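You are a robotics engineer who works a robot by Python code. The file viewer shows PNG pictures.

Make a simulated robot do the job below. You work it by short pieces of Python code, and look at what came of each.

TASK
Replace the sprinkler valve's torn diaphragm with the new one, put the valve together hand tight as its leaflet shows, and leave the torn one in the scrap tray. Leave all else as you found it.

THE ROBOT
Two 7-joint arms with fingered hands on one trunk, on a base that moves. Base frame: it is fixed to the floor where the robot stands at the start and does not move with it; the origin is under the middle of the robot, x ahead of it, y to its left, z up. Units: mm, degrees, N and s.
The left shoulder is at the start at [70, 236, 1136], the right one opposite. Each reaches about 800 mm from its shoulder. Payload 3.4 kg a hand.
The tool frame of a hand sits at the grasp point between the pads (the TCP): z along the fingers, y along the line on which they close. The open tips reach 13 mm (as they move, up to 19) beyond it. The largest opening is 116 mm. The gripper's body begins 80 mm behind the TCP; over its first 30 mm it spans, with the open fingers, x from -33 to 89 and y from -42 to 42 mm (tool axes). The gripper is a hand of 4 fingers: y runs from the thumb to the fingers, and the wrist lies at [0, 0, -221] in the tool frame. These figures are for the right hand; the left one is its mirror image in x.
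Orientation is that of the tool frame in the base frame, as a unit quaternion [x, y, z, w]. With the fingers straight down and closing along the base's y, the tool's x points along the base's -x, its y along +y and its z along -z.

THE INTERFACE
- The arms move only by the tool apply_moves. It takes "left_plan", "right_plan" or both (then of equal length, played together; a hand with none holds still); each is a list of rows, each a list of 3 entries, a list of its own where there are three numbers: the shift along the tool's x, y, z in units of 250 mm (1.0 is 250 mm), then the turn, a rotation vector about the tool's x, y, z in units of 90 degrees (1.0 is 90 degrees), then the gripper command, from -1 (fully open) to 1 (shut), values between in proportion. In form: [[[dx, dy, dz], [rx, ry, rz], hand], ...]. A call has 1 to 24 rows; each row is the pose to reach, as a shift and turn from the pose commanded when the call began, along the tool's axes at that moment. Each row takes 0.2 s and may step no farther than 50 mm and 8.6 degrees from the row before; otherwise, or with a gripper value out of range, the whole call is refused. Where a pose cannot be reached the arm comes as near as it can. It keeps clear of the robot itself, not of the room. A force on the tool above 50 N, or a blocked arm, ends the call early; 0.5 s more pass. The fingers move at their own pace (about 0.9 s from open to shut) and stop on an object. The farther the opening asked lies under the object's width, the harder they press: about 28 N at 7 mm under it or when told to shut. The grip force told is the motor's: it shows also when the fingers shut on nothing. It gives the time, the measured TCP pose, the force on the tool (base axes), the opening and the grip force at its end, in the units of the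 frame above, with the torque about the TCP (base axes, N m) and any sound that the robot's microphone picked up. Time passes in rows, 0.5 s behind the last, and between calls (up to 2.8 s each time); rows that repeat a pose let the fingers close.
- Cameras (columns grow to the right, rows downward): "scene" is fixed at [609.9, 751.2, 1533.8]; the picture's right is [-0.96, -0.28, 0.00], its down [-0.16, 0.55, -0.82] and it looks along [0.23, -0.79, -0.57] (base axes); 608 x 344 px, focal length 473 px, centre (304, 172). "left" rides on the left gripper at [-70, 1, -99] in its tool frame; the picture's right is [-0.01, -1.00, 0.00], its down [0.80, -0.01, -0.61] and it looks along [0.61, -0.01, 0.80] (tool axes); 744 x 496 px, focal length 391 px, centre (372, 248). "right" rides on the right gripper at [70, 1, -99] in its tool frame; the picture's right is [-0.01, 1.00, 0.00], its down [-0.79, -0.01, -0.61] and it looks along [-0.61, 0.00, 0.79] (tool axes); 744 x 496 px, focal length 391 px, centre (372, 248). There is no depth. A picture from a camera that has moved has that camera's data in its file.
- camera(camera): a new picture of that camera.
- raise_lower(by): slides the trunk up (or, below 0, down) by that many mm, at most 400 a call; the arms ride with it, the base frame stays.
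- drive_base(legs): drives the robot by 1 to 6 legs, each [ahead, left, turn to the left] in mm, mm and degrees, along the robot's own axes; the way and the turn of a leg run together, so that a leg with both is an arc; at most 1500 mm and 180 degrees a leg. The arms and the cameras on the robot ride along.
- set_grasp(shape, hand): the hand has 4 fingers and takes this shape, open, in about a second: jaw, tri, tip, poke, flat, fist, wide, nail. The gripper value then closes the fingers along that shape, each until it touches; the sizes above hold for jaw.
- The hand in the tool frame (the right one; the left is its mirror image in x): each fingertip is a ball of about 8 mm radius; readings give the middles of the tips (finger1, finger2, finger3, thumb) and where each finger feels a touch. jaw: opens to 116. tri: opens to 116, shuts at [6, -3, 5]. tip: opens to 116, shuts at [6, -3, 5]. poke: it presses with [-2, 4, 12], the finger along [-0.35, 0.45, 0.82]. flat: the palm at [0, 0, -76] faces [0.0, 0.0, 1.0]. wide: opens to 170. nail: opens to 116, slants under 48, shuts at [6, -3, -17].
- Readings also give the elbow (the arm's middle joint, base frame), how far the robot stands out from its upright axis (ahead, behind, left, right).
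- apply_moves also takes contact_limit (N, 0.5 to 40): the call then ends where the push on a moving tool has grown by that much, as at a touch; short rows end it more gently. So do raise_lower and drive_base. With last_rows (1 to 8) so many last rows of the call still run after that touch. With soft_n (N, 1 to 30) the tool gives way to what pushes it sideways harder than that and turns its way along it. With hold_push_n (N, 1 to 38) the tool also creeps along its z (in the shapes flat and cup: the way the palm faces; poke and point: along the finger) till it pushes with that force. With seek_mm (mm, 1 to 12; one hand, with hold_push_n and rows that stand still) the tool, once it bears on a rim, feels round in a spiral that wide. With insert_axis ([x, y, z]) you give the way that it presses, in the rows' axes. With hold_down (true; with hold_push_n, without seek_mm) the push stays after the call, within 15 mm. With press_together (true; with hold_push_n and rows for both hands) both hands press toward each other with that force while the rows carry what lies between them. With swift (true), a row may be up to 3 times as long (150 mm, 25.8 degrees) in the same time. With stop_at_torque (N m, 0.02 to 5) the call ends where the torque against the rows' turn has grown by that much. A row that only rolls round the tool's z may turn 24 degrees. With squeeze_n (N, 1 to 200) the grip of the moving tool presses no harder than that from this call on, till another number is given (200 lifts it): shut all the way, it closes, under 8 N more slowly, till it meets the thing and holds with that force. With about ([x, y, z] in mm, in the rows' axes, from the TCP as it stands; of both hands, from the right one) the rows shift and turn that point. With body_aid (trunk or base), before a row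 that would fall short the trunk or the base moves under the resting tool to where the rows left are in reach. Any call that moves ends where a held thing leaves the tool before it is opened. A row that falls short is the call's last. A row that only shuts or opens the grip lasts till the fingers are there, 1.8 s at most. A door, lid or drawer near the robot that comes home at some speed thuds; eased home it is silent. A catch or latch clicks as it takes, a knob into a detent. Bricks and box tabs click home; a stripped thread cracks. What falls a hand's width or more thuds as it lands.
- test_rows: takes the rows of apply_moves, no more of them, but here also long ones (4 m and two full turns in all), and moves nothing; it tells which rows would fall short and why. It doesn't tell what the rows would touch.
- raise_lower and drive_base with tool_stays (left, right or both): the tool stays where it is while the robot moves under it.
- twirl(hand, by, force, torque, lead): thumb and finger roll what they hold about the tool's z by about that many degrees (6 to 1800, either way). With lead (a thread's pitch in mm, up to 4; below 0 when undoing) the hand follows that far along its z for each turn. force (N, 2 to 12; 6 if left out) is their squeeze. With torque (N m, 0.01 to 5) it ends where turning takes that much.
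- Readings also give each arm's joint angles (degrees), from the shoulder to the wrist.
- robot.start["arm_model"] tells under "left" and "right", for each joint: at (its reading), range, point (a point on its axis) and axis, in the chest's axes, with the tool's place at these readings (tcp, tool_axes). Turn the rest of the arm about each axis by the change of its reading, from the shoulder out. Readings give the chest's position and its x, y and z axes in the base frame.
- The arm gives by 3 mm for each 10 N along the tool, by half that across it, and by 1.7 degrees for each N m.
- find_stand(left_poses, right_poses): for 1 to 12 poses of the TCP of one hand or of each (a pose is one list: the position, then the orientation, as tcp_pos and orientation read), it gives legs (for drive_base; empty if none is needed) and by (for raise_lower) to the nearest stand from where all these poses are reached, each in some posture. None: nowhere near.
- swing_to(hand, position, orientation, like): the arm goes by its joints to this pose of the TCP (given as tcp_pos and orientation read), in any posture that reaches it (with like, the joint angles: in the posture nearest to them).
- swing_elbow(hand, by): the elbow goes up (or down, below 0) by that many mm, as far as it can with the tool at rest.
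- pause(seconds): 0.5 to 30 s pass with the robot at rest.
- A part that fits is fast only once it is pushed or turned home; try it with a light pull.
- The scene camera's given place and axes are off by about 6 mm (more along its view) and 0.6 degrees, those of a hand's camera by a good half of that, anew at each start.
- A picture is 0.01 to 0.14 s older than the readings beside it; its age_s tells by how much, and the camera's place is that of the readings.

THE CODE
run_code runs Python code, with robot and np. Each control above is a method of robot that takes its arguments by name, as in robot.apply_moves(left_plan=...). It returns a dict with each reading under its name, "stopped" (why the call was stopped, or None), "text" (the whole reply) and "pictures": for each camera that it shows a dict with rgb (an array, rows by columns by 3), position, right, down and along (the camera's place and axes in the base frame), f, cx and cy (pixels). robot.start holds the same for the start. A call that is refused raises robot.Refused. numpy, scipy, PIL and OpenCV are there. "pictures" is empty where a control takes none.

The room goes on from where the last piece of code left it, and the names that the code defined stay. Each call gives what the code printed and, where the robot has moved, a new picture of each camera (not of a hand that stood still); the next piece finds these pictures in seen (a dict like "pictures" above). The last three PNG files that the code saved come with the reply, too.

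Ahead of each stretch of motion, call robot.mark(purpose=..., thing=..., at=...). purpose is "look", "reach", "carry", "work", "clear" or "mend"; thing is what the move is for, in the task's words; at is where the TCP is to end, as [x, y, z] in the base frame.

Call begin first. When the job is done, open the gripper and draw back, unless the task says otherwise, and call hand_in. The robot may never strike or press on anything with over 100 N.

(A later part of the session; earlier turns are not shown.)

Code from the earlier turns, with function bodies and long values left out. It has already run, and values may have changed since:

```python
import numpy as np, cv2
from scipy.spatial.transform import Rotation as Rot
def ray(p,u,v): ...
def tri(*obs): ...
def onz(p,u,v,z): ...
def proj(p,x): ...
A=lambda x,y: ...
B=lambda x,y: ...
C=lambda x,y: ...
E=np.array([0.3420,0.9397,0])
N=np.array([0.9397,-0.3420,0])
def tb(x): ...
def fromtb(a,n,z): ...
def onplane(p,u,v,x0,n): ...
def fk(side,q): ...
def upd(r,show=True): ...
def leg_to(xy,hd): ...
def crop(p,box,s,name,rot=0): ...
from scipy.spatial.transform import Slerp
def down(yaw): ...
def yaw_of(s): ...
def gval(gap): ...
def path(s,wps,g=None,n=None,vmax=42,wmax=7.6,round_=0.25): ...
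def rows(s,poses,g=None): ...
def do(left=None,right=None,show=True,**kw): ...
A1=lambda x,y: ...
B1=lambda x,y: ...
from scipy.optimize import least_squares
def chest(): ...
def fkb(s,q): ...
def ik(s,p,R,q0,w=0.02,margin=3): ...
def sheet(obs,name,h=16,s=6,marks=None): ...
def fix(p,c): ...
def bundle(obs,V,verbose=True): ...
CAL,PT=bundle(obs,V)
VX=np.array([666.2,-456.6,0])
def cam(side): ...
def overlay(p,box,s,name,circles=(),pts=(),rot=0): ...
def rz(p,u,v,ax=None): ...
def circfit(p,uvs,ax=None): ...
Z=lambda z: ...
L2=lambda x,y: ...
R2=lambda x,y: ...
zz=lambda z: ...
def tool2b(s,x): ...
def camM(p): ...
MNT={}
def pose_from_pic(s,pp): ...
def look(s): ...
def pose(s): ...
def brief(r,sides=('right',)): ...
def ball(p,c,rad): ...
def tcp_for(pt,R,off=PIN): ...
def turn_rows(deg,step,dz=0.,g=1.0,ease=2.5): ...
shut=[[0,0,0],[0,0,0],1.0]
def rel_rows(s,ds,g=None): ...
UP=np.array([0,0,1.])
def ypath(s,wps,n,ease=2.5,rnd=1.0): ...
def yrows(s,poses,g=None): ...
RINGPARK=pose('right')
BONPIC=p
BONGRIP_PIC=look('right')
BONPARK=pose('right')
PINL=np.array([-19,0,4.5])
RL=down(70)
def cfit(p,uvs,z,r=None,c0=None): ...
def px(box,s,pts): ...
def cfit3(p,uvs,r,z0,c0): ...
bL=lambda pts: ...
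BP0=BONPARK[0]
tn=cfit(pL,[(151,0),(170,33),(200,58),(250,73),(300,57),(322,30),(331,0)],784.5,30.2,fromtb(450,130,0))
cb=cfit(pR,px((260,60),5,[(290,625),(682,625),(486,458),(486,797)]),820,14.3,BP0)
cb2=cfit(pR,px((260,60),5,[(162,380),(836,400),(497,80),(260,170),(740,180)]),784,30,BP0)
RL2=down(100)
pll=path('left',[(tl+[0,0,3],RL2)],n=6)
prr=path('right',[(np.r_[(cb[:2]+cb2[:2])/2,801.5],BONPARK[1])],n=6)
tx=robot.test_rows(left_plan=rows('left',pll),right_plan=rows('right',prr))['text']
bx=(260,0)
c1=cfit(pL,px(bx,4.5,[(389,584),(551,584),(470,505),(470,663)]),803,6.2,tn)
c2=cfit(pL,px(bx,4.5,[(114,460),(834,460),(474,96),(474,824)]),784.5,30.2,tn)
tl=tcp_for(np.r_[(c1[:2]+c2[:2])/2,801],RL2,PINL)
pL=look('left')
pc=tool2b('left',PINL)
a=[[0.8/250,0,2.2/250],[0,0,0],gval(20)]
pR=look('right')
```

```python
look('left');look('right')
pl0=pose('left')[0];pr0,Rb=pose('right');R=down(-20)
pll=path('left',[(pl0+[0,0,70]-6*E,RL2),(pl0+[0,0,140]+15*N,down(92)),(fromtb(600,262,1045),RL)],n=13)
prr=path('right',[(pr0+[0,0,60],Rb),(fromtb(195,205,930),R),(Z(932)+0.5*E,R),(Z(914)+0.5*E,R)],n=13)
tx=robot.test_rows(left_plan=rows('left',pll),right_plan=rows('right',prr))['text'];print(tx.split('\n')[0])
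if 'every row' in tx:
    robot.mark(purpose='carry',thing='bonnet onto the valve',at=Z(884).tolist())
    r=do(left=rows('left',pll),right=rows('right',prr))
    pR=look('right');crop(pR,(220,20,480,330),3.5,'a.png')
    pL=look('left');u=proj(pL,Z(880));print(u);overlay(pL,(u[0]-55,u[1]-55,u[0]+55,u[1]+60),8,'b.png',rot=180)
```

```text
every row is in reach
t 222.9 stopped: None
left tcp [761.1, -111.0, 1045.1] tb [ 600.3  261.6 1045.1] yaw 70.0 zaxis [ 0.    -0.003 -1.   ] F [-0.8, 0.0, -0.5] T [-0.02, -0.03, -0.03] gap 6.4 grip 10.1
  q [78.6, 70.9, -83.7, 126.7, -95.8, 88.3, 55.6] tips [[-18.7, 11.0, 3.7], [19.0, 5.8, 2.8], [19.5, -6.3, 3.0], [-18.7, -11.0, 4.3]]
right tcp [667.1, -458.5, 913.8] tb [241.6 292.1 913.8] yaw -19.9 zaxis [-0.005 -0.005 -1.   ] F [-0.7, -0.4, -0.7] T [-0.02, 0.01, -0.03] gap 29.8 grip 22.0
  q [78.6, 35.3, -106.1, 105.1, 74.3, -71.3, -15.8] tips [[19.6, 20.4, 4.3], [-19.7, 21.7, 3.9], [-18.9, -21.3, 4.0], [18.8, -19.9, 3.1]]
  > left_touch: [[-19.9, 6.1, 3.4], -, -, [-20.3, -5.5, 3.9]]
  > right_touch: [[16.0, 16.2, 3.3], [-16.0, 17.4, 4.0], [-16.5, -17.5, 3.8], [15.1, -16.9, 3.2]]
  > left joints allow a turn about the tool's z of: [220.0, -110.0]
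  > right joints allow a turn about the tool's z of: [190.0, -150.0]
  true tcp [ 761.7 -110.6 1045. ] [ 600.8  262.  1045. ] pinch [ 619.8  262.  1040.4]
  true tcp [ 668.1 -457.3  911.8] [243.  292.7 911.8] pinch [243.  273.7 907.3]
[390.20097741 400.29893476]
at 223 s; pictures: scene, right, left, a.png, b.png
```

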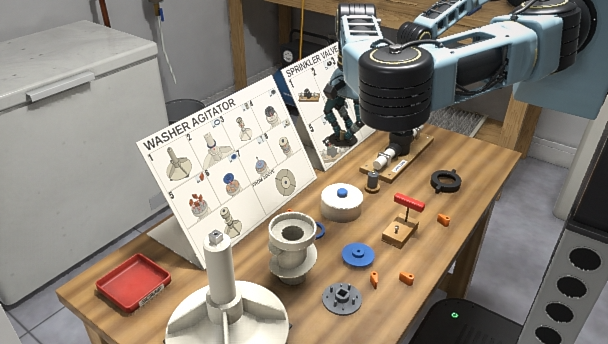

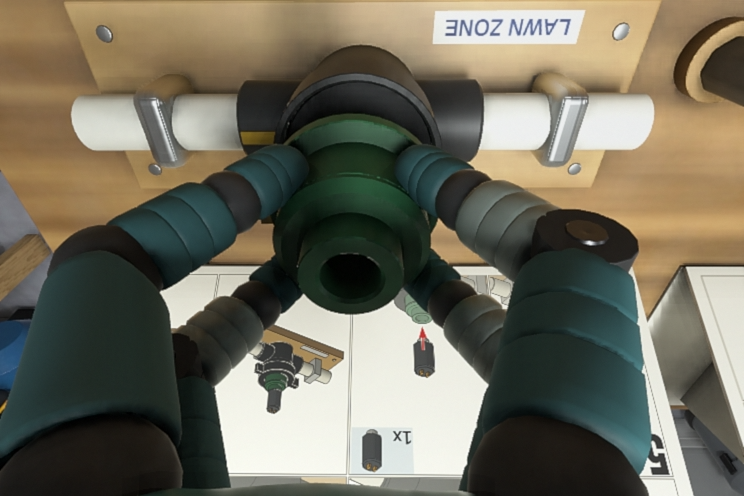

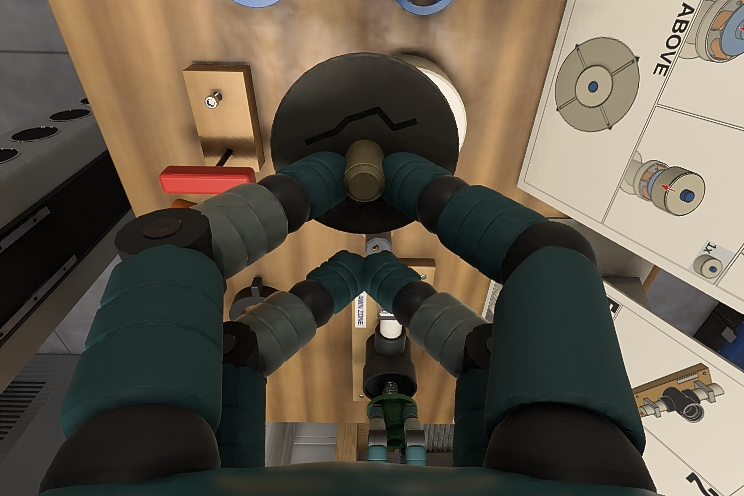

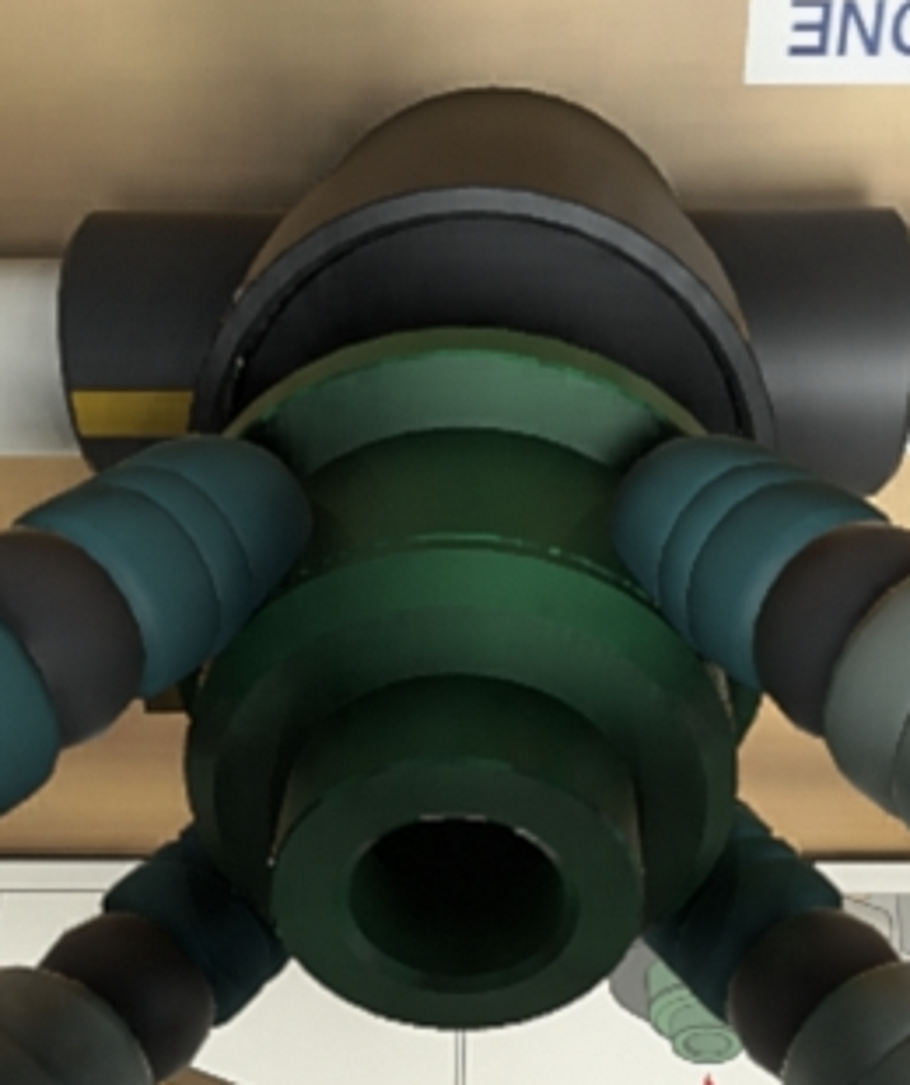

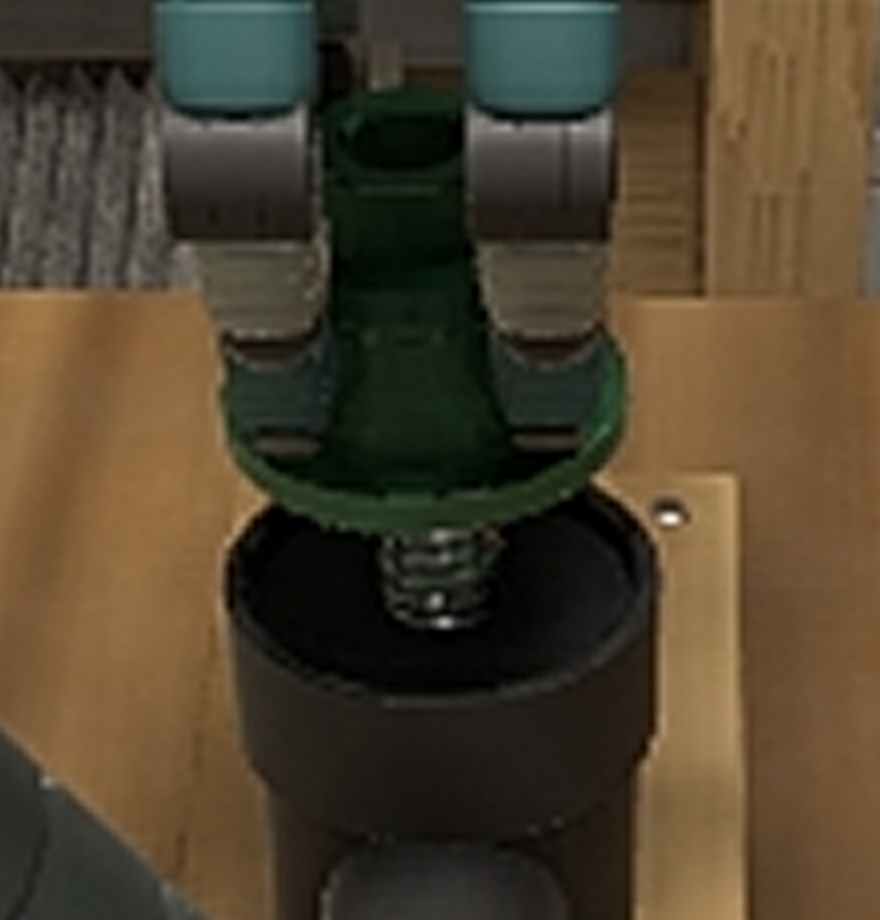

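```python
def screw(p,k,h=14):
    u=proj(p,PT[k]);x0,y0=int(u[0])-h,int(u[1])-h
    if x0<0 or y0<0 or x0+2*h>744 or y0+2*h>496: return None
    a=p['rgb'][y0:y0+2*h,x0:x0+2*h].astype(float)
    sat=(a[...,0]-a[...,2])/(a.sum(2)/3+1)
    bg=np.median(np.r_[sat[0],sat[-1],sat[:,0],sat[:,-1]])
    m=(sat<bg*0.5).astype(np.uint8);m=cv2.morphologyEx(m,cv2.MORPH_CLOSE,np.ones((3,3)))
    n,lab,stt,cen=cv2.connectedComponentsWithStats(m)
    best=None
    for i in range(1,n):
        x,y,w,hh,ar=stt[i]
        if ar>25 and x>0 and y>0 and x+w<2*h and y+hh<2*h and np.hypot(*(cen[i]-h))<8: best=cen[i]+[x0+.5,y0+.5]
    return best
def locate(p,s='right',verbose=True):
    o={k:screw(p,k) for k in ('sFL','sFR','sBL','sBR')};o={k:v for k,v in o.items() if v is not None}
    def mk(x):
        q=dict(p);Rr=Rot.from_rotvec(np.radians(x[3:]));q['position']=p['position']+x[:3]
        for k in ('right','down','along'): q[k]=Rr.apply(p[k])
        return q
    f=lambda x:np.r_[np.concatenate([(proj(mk(x),PT[k])-v)/0.4 for k,v in o.items()]),x[:3]/1.2,x[3:]/0.12]
    r_=least_squares(f,np.zeros(6));q=mk(r_.x)
    if verbose: print('  screws',list(o),'shift E,N,z',np.round([r_.x[:3]@E,r_.x[:3]@N,r_.x[2]],1),'rot',r_.x[3:].round(2),'res',np.round(r_.fun[:-6]*.4,1))
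    return q
def intool(q,x,s='right'):
    "pose of the tool from a calibrated picture"
    M=Rot.from_matrix(np.array([q['right'],q['down'],q['along']]).T);c=CAL[s[0]]
    M0=M*Rot.from_rotvec(np.radians(c[3:])).inv();pos=q['position']-M0.apply(c[:3])
    R0=M0*MNT[s][1].inv();return pos-R0.apply(MNT[s][0])+R0.apply(x),R0
for nm,pp in (('grip',BONGRIP_PIC),('now',pR)):
    q=locate(pp);a,b=intool(q,[0,0,22]);x=b.as_matrix()[:,0]
    print(nm,tb(a),'yaw',np.degrees(np.arctan2(-x[1],-x[0])).round(2),b.as_matrix()[:,2].round(4))
    z=intool(q,[0,0,0])[0][2]
    if nm=='grip':
        cfit(q,px((220,60),3.5,[(475,204),(280,262),(665,258),(770,560)]),z-18,30,VX)
        cfit(q,px((220,60),3.5,[(287,745),(662,745),(475,604),(475,883)]),z+18.5,14.3,VX)
        cfit(q,px((220,60),3.5,[(475,151),(190,287),(745,288),(300,195),(650,190)]),863,33.8,VX)
    else:
        cfit(q,px((220,20),3.5,[(465,349),(270,412),(650,400),(755,700)]),z-18,30,VX)
        cfit(q,px((220,20),3.5,[(274,895),(644,895),(460,757),(460,1028)]),z+18.5,14.3,VX)
        cfit(q,px((220,20),3.5,[(485,185),(191,425),(777,440),(300,240),(670,242)]),863,33.8,VX)
```

```text
screws ['sFL', 'sFR'] shift E,N,z [ 0.5  0.4 -0.6] rot [ 0.02 -0.02 -0.02] res [-0.  0.  0. -0.]
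grip [243.1 290.7 861.3] yaw -20.09 [-0.0032  0.0036 -1.    ]
  centre tb [243.9 291.1 865.3] r 30.0 res [-0.2  0.1  0.1 -0. ]
  centre tb [244.4 291.6 901.8] r 14.3 res [0.3 0.3 0.1 0.2]
  centre tb [243.4 291.5 863. ] r 33.8 res [ 0.2 -0.2 -0.8 -0.2  0.7]
  screws ['sFL', 'sFR', 'sBL'] shift E,N,z [ 0.2 -0.8  0.8] rot [-0.01  0.06 -0.05] res [ 0.1  0.4 -0.1 -0.   0.1 -0.4]
now [242.9 291.7 890.5] yaw -19.98 [-0.0065 -0.0056 -1.    ]
  centre tb [242.4 292.6 894.5] r 30.0 res [-0.1 -0.4  0.4 -0.5]
  centre tb [243.2 293.5 931. ] r 14.3 res [ 0.2  0.2 -0.1 -0.1]
  centre tb [243.1 290.5 863. ] r 33.8 res [-0.3  0.3 -0.  -0.1  0.4]
at 223 s; pictures: none, as the robot has not moved
```

```python
look('right');fp=tool2b('right',[0,0,22]);R=down(-20.1);c=1.3*E-1.7*N
p0,R0=pose('right');sl=Slerp([0,1],Rot.concatenate([R0,R]))
ps=[]
for i,d in enumerate((3,7,11,15,19,22)):
    w=min(1,(i+1)/2);Ri=sl(w);ps.append((fp+c*w-d*UP-Ri.apply([0,0,22]),Ri))
r=do(right=rows('right',ps),contact_limit=4)
pR=look('right');crop(pR,(220,60,480,330),3.5,'a.png')
q=locate(pR);z=intool(q,[0,0,0])[0][2];print(tb(intool(q,[0,0,22])[0]))
pL=look('left');u=proj(pL,Z(880));overlay(pL,(u[0]-55,u[1]-55,u[0]+55,u[1]+60),8,'b.png',rot=180)
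```

```text
t 224.8 stopped: None
right tcp [664.4, -456.8, 891.1] tb [242.2 289.  891.1] yaw -20.5 zaxis [ 0.001  0.003 -1.   ] F [0.7, -0.1, -0.9] T [0.0, 0.02, 0.0] gap 28.9 grip 22.0
  q [76.0, 34.6, -107.0, 103.1, 72.1, -68.7, -15.5] tips [[19.6, 20.4, 4.3], [-19.7, 21.7, 3.9], [-18.9, -21.3, 4.0], [20.2, -20.4, 3.7]]
  > left_touch: [[-19.1, 5.7, 3.4], -, -, [-20.0, -5.6, 3.8]]
  > right_touch: [[16.1, 16.2, 3.9], [-16.4, 17.1, 3.5], [-16.1, -18.4, 3.6], [14.8, -17.0, 3.4]]
  > right joints allow a turn about the tool's z of: [240.0, -160.0]
  true tcp [ 665.8 -456.   890.8] [243.4 290.  890.8] pinch [243.6 271.  886.3]
  screws ['sFL', 'sFR'] shift E,N,z [ 0.4 -0.3 -0.2] rot [ 0.03  0.   -0.01] res [ 0.  0.  0. -0.]
[244.  289.7 868.6]
at 225 s; pictures: scene, right, a.png, b.png
```

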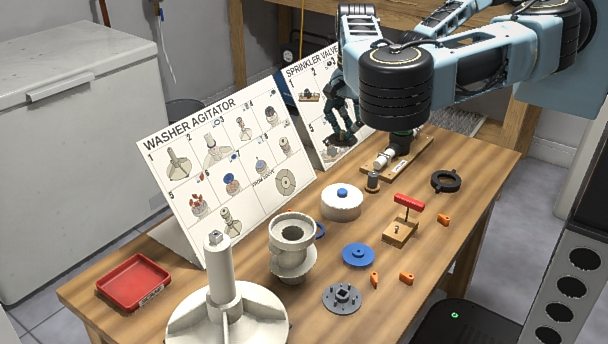

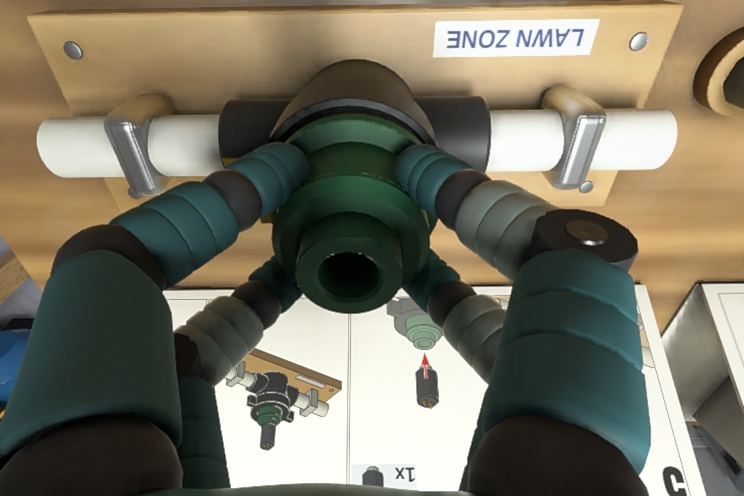

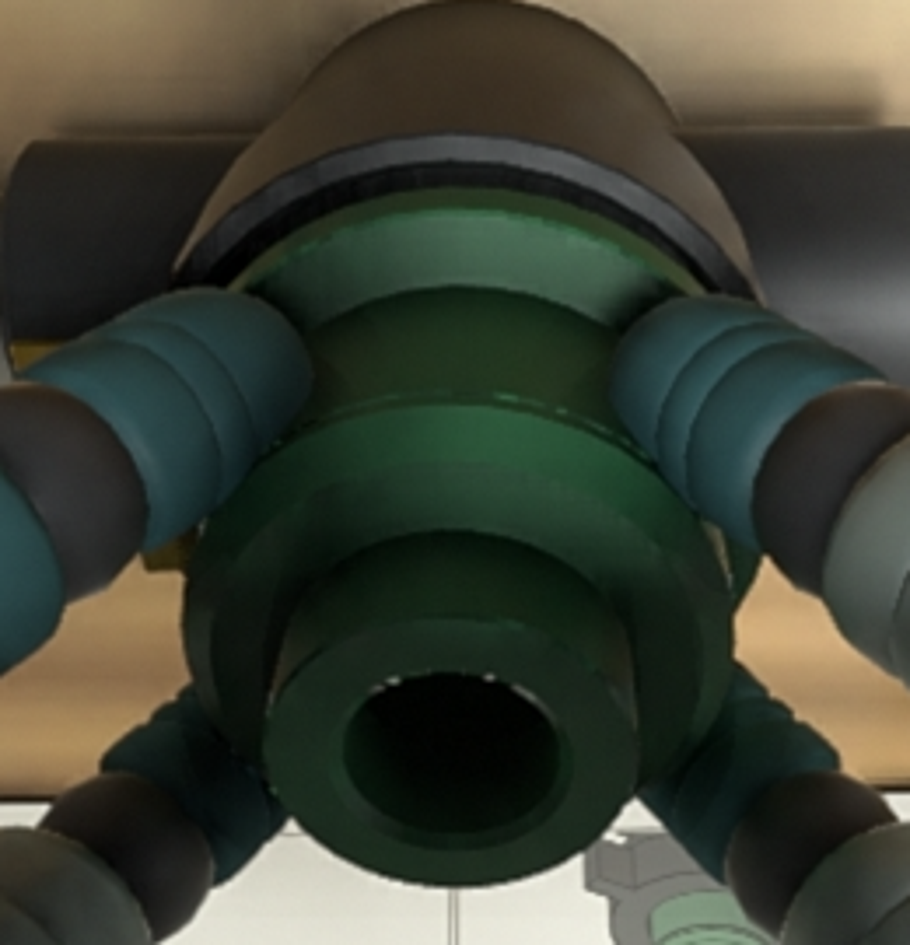

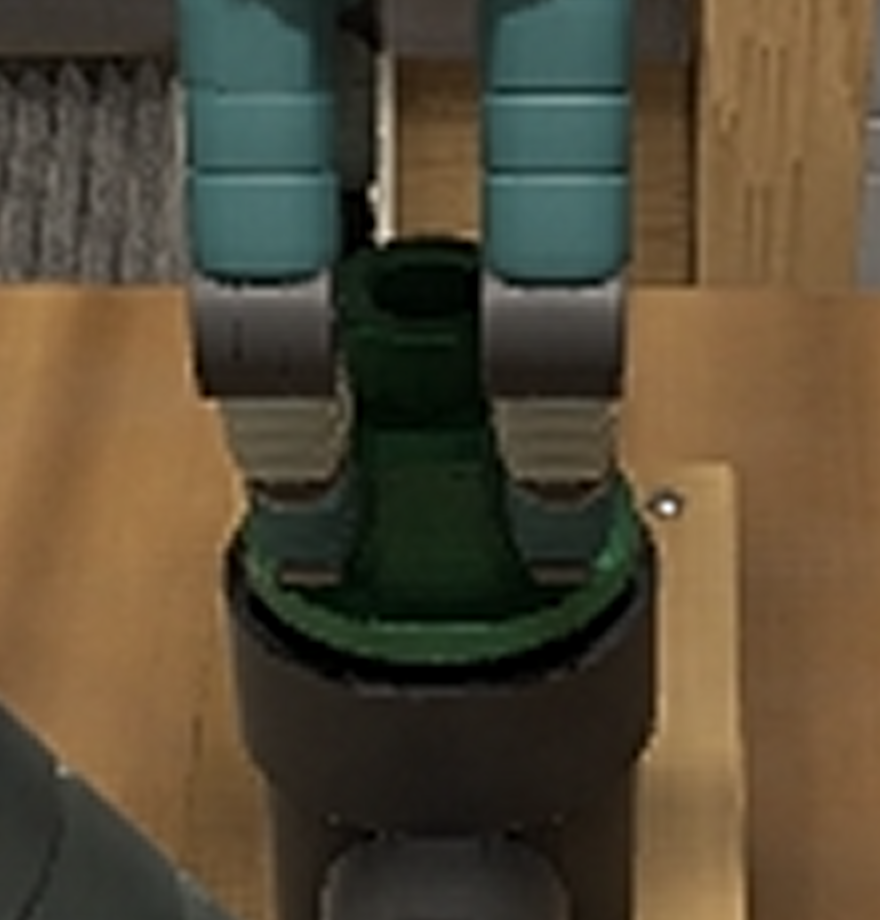

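```python
rw=rel_rows('right',[0.4*N-d*UP for d in (1.5,3,4.5,6,7.5,9,10.5)])
for x in rw: x[1]=[0,0,-0.3/90]
r=do(right=rw,contact_limit=6)
pR=look('right');crop(pR,(220,60,480,330),3.5,'a.png')
q=locate(pR);print(tb(intool(q,[0,0,22])[0]))
pL=look('left');u=proj(pL,Z(880));overlay(pL,(u[0]-55,u[1]-55,u[0]+55,u[1]+60),8,'b.png',rot=180)
```

```text
t 227.1 stopped: stopped in row 7 (right hand): the force on the tool changed by as much as was asked; the commanded pose now lies on the row's line, as far along as the tool got
right tcp [664.7, -455.9, 885.1] tb [243.2 289.  885.1] yaw -20.0 zaxis [-0.001  0.003 -1.   ] F [-0.6, -0.9, 1.5] T [-0.07, -0.06, -0.04] gap 29.2 grip 22.2
  q [75.1, 34.1, -107.3, 102.0, 71.4, -68.0, -16.1] tips [[19.6, 20.4, 4.3], [-19.7, 21.7, 3.9], [-18.9, -21.3, 4.0], [18.6, -20.6, 3.7]]
  > left_touch: [[-18.8, 7.0, 3.6], -, -, [-19.6, -5.6, 4.0]]
  > right_touch: [[15.7, 15.6, 4.1], [-16.1, 16.9, 4.0], [-15.7, -18.0, 4.8], [14.8, -17.0, 5.0]]
  > right joints allow a turn about the tool's z of: [240.0, -160.0]
  > stopped in row 7 (right hand): the force on the tool changed by as much as was asked; the commanded pose now lies on the row's line, as far along as the tool got
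  true tcp [ 667.4 -455.7  881.9] [244.3 291.4 881.9] pinch [244.3 272.4 877.4]
Traceback (most recent call last):
  File "code74", line 6, in <module>
    q=locate(pR);print(tb(intool(q,[0,0,22])[0]))
  File "code72", line 22, in locate
    r_=least_squares(f,np.zeros(6));q=mk(r_.x)
  File "code72", line 21, in <lambda>
    f=lambda x:np.r_[np.concatenate([(proj(mk(x),PT[k])-v)/0.4 for k,v in o.items()]),x[:3]/1.2,x[3:]/0.12]
                     ~~~~~~~~~~~~~~^^^^^^^^^^^^^^^^^^^^^^^^^^^^^^^^^^^^^^^^^^^^^^^^^^
ValueError: need at least one array to concatenate
at 227 s; pictures: scene, right, a.png
```

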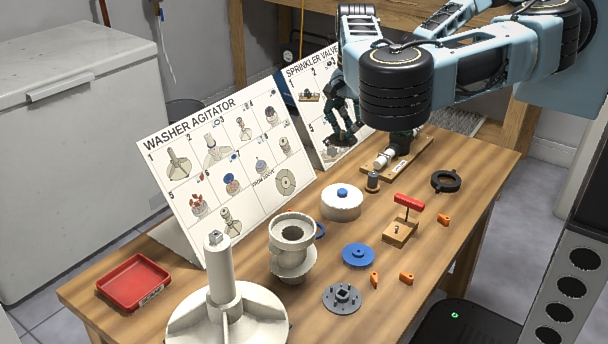

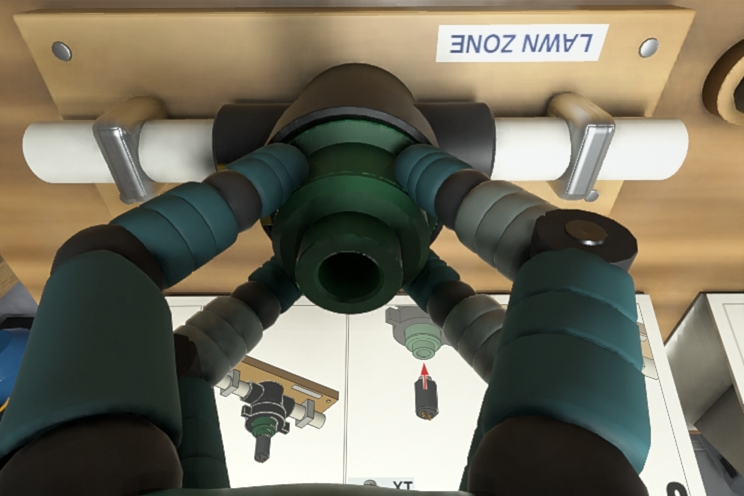

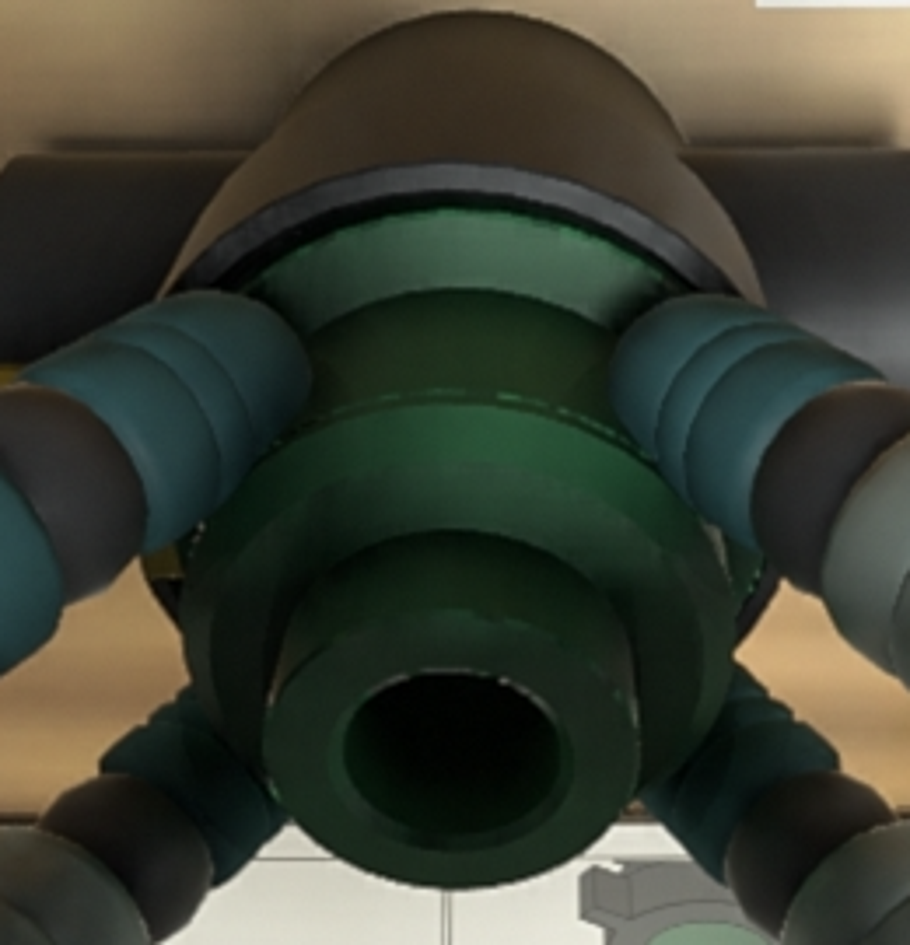

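```python
robot.mark(purpose='clear',thing='bonnet',at=Z(935).tolist())
r=do(right=[[[0,0,0],[0,0,0],gval(64)]],show=False)
look('right');R=down(-20)
r=do(right=rows('right',path('right',[(Z(935),R)],n=4),g=gval(75)))
pR=look('right');crop(pR,(260,20,460,230),4.5,'a.png');crop(BONPIC,(260,20,460,230),4.5,'b.png')
```

```text
t 229.6 stopped: None
right tcp [665.1, -456.3, 937.0] tb [242.9 289.5 937. ] yaw -20.1 zaxis [-0.002  0.003 -1.   ] F [0.2, 0.1, 1.3] T [-0.03, -0.02, -0.04] gap 73.3 grip 0.1
  q [79.8, 37.2, -103.7, 108.2, 75.6, -73.8, -15.5] tips [[18.5, 44.8, 4.9], [-19.2, 46.1, 4.9], [-19.1, -44.9, 4.2], [18.9, -45.8, 3.8]]
  > left_touch: [[-19.1, 5.6, 3.8], -, -, [-20.6, -6.8, 3.5]]
  > right joints allow a turn about the tool's z of: [190.0, -160.0]
  true tcp [ 665.5 -456.5  934.7] [242.9 289.9 934.7] pinch [243.  270.9 930.3]
at 230 s; pictures: scene, right, a.png, b.png
```

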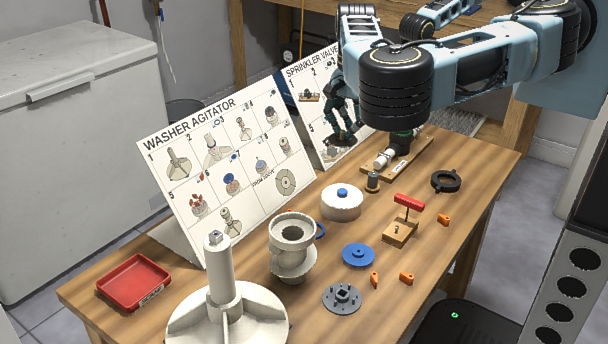

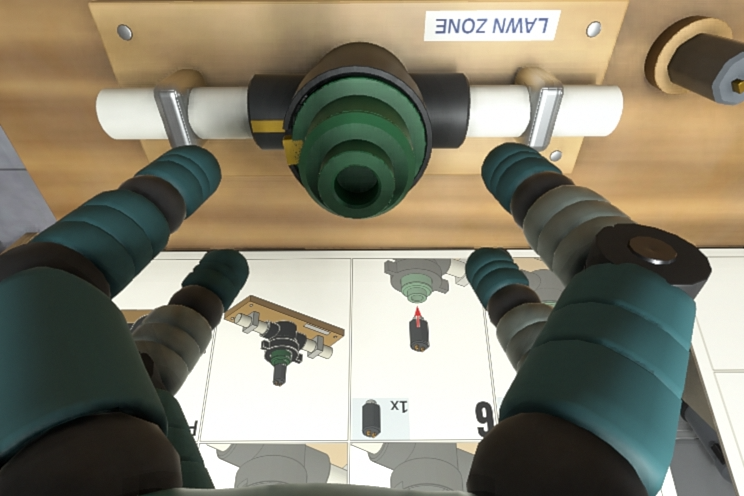

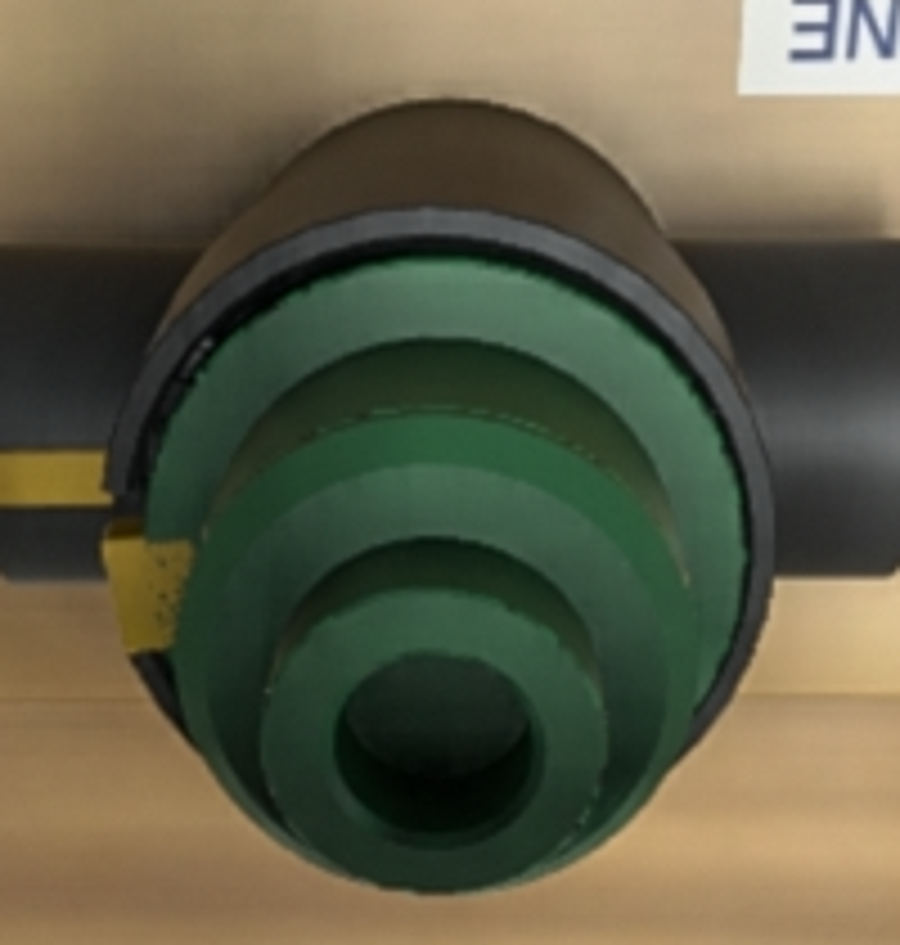

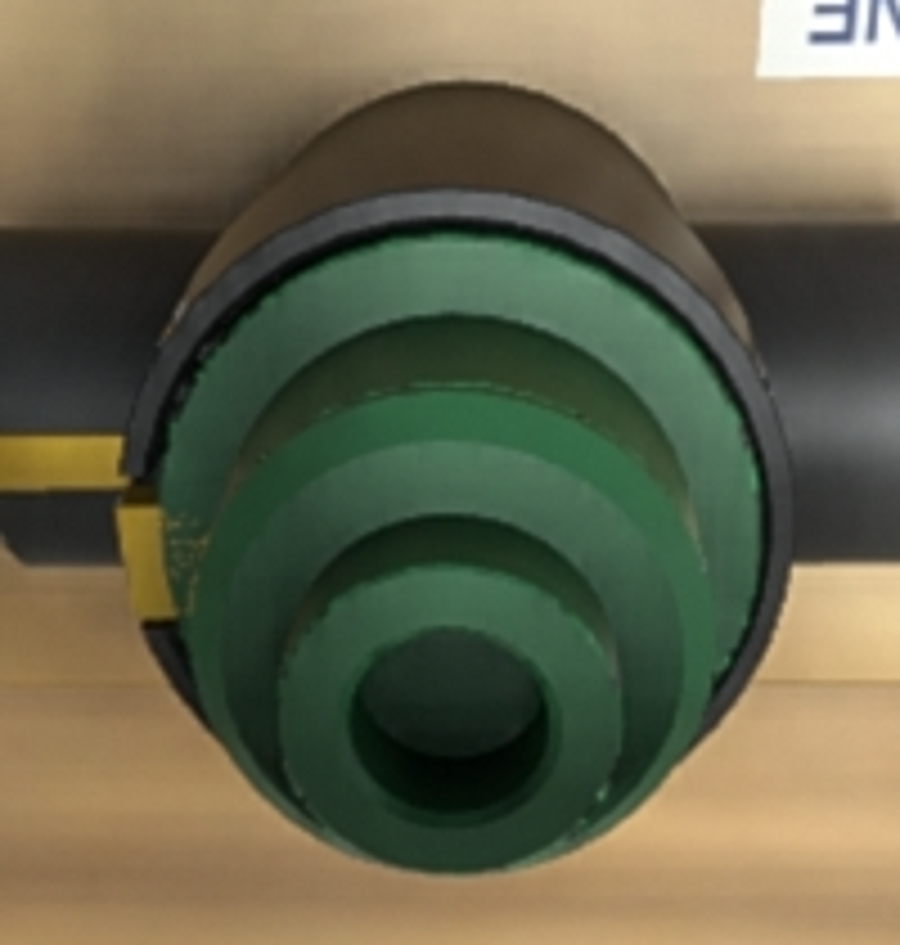

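```python
RP0=RINGPARK[0];R=down(-20.2)
robot.mark(purpose='reach',thing='ring nut',at=np.r_[RP0[:2],795].tolist())
pl=path('right',[(fromtb(275,190,920),R),(np.r_[RP0[:2],865],R),(np.r_[RP0[:2],835],R)],n=8)
r=do(right=rows('right',pl,g=gval(92)))
pR=look('right');overlay(pR,(200,30,520,280),3.5,'a.png',[(np.r_[RP0[:2],799],39.2,'red'),(np.r_[RP0[:2],799],24.7,'yellow')])
```

```text
t 231.8 stopped: None
right tcp [528.0, -349.8, 836.1] tb [296.1 124.2 836.1] yaw -20.1 zaxis [-0.    -0.006 -1.   ] F [-0.8, -0.3, -0.2] T [0.01, -0.01, -0.01] gap 91.0 grip 0.0
  q [64.1, 25.2, -117.0, 118.1, 49.0, -71.6, 16.3] tips [[19.0, 53.9, 5.9], [-18.9, 52.9, 4.3], [-19.5, -53.6, 4.7], [19.3, -54.4, 3.3]]
  > left_touch: [[-18.8, 6.0, 4.5], -, -, [-20.0, -5.4, 4.1]]
  > right joints allow a turn about the tool's z of: [230.0, -210.0]
  true tcp [ 528.6 -348.6  835.8] [297.4 124.3 835.8] pinch [297.4 105.3 831.3]
at 232 s; pictures: scene, right, a.png
```

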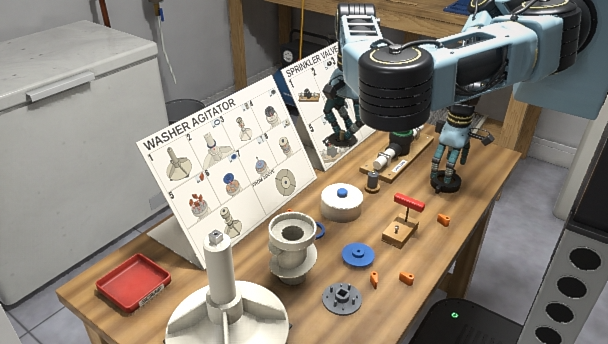

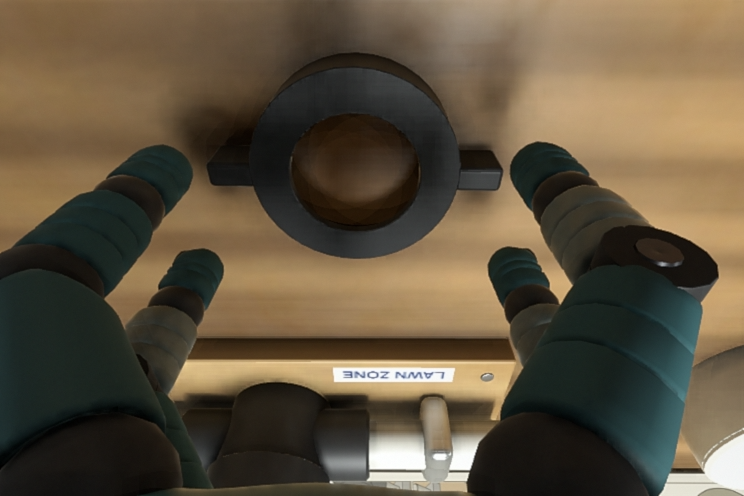

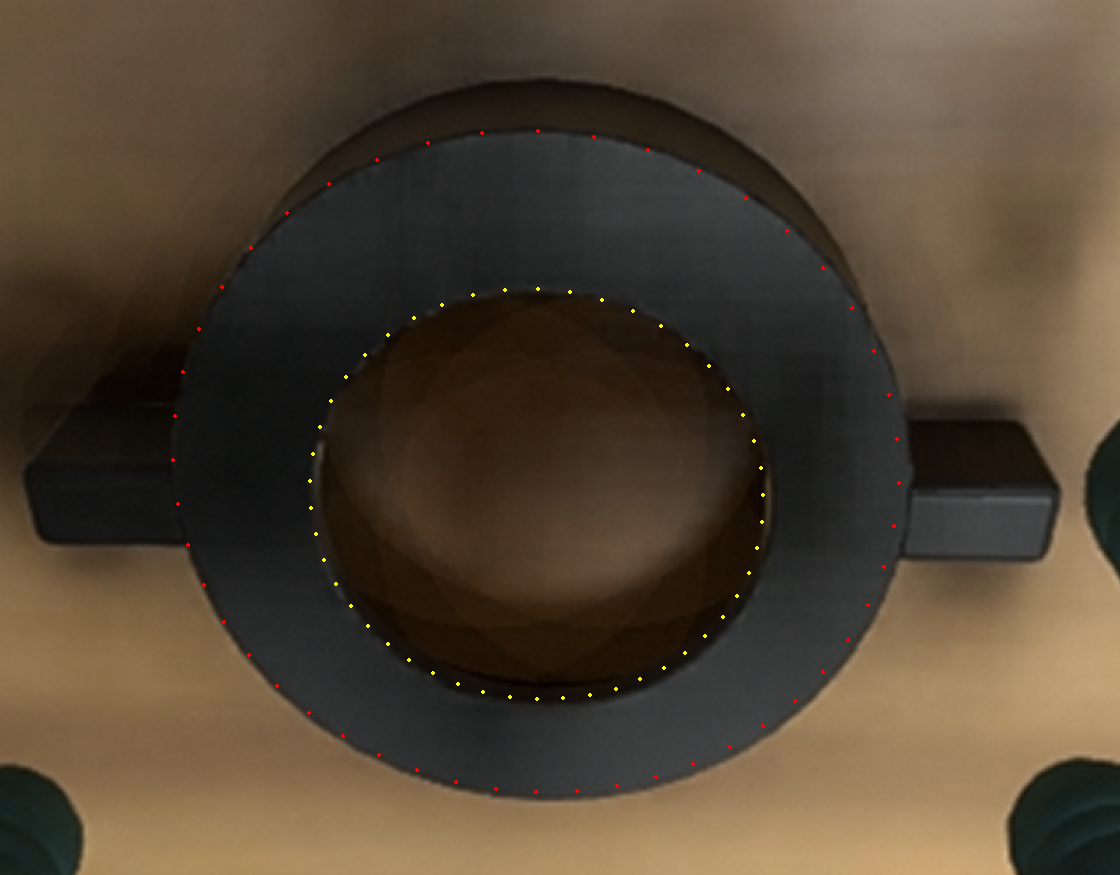

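```python
c=cfit3(pR,px((200,30),3.5,[(172,455),(912,470),(542,131),(542,800)]),39.2,800,RP0)
r=do(right=rows('right',path('right',[(np.r_[c[:2],796],down(-19.5))],n=5),g=gval(88)),show=False)
r=do(right=[shut,shut],squeeze_n=200)
pR=look('right');z=pose('right')[0][2]
overlay(pR,(180,60,520,360),3.3,'a.png',[(tool2b('right',[0,0,-4.5]),39.2,'red'),(tool2b('right',[0,0,-4.5]),24.7,'yellow')])
```

```text
centre tb [296.7 123.5 801.5] res [ 0.1  0.1 -0.1 -0.1]
t 234.9 stopped: None
right tcp [526.2, -351.2, 796.0] tb [294.2 123.  796. ] yaw -19.5 zaxis [ 0.002  0.001 -1.   ] F [-0.5, -0.7, 1.0] T [-0.01, -0.01, -0.04] gap 60.7 grip 27.7
  q [59.9, 23.7, -119.0, 111.2, 45.4, -66.9, 14.6] tips [[18.4, 40.1, 5.4], [-19.7, 40.1, 5.4], [-18.7, -37.9, 4.7], [19.9, -37.0, 4.0]]
  > left_mean force: [-0.05, 0.08, -0.23]
  > left_touch: [[-19.3, 6.1, 3.9], -, -, [-19.6, -5.4, 4.4]]
  > right_mean force: [-0.04, -0.27, 0.05]
  > right_touch: [[16.9, 36.7, 5.3], [-17.2, 35.6, 5.4], [-17.2, -34.4, 5.0], [18.2, -33.1, 4.1]]
  > right joints allow a turn about the tool's z of: [230.0, -210.0]
  true tcp [ 527.1 -349.3  795.3] [296.3 123.2 795.3] pinch [296.1 104.2 790.8]
at 235 s; pictures: scene, right, a.png
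```

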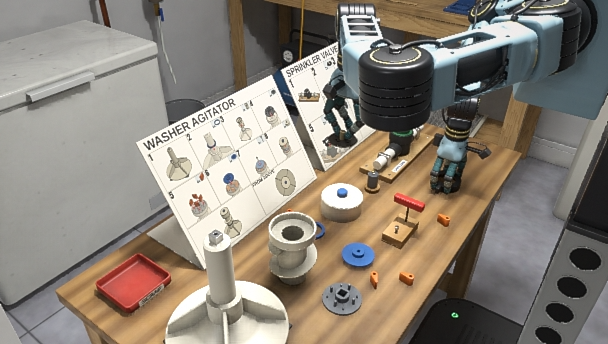

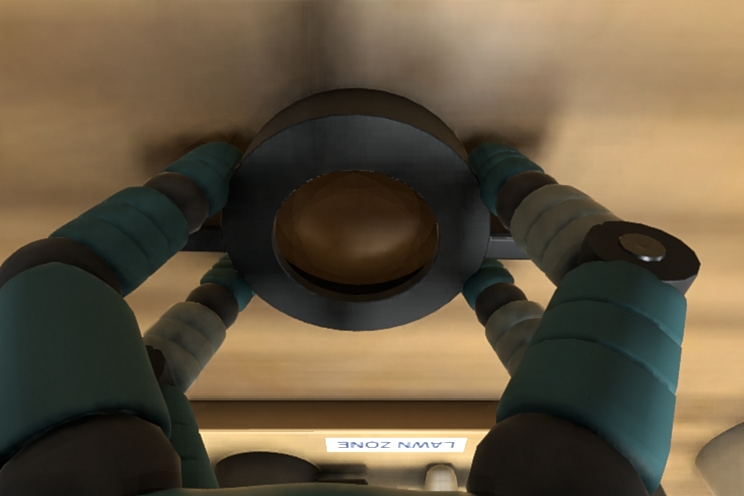

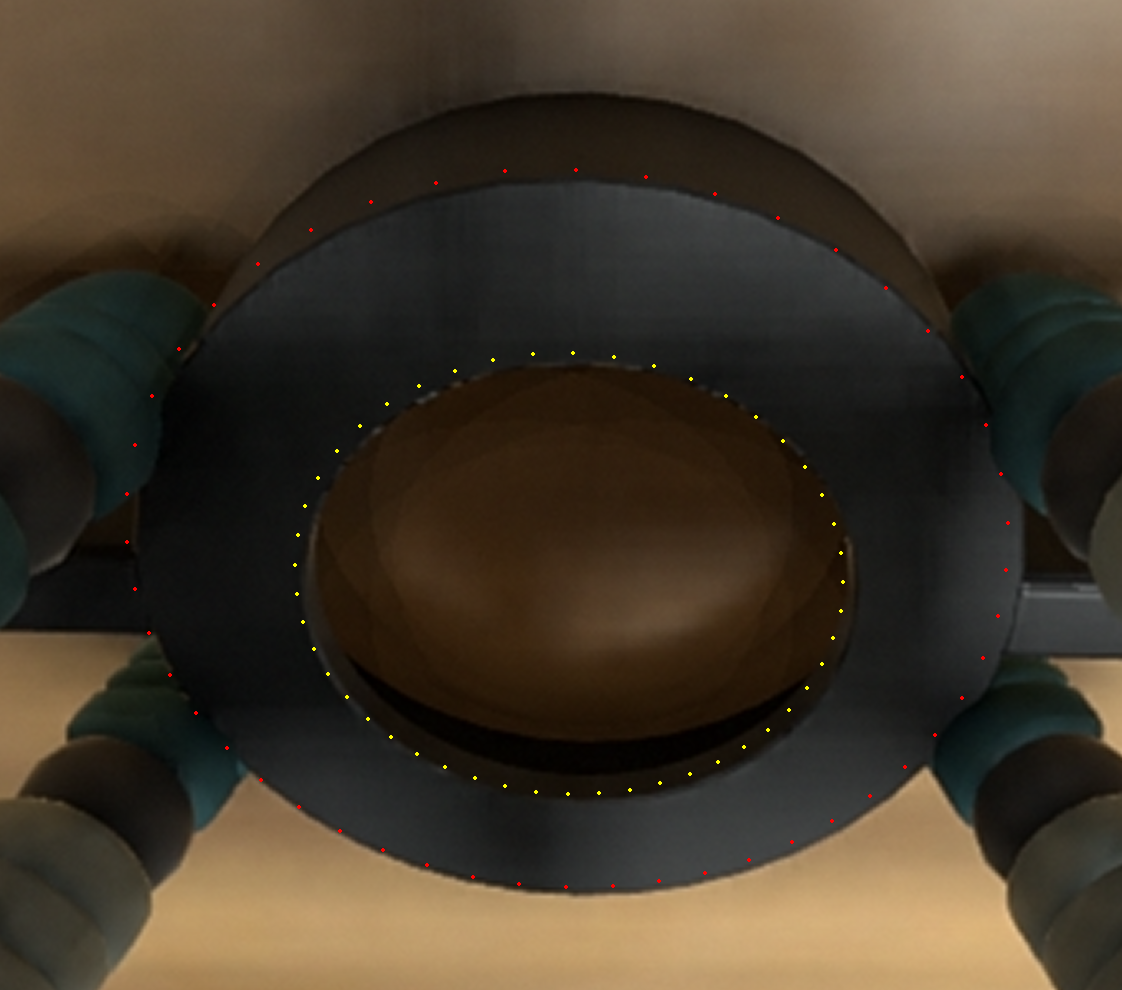

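```python
RC=np.array([-0.3,1.0,0])
p0=pose('right')[0];y0=yaw_of('right');dy=118-y0;R=down(118)
tr=Z(912)-R.apply(RC)
pl=ypath('right',[(p0+[0,0,45],8),(fromtb(278,185,925),60),(tr+[0,0,30],dy-22),(tr,dy)],22)
rw=yrows('right',pl);print(max(abs(np.diff([0]+[x[1][2]*90 for x in rw]))))
tx=robot.test_rows(right_plan=rw)['text'];print(tx.split('\n')[0])
if 'every row' in tx:
    robot.mark(purpose='carry',thing='ring nut onto the valve',at=Z(875).tolist())
    r=do(right=rw,swift=True)
    pR=look('right');crop(pR,(180,40,520,360),3.3,'a.png')
    pL=look('left');u=proj(pL,Z(880));overlay(pL,(u[0]-55,u[1]-55,u[0]+55,u[1]+60),8,'b.png',rot=180)
```

```text
7.520192639100685
every row is in reach
t 240.0 stopped: None
right tcp [665.9, -457.8, 912.4] tb [241.8 290.7 912.4] yaw 117.6 zaxis [ 0.002  0.004 -1.   ] F [0.1, 0.3, 0.3] T [-0.01, -0.02, 0.0] gap 60.5 grip 27.9
  q [91.0, 31.0, -121.3, 105.1, 82.1, -59.8, -151.1] tips [[18.4, 40.1, 5.4], [-19.4, 41.3, 5.5], [-19.2, -38.7, 4.8], [18.6, -36.2, 4.3]]
  > left_touch: [[-18.6, 7.2, 4.1], -, -, [-20.4, -6.7, 3.6]]
  > right_touch: [[17.3, 35.8, 4.5], [-17.8, 36.5, 5.1], [-17.2, -34.0, 5.0], [16.9, -32.8, 3.6]]
  > right joints allow a turn about the tool's z of: [330.0, -20.0]
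  true tcp [ 668.1 -457.4  910.6] [243.  292.6 910.6] pinch [230.2 306.7 906. ]
at 240 s; pictures: scene, right, a.png, b.png
```

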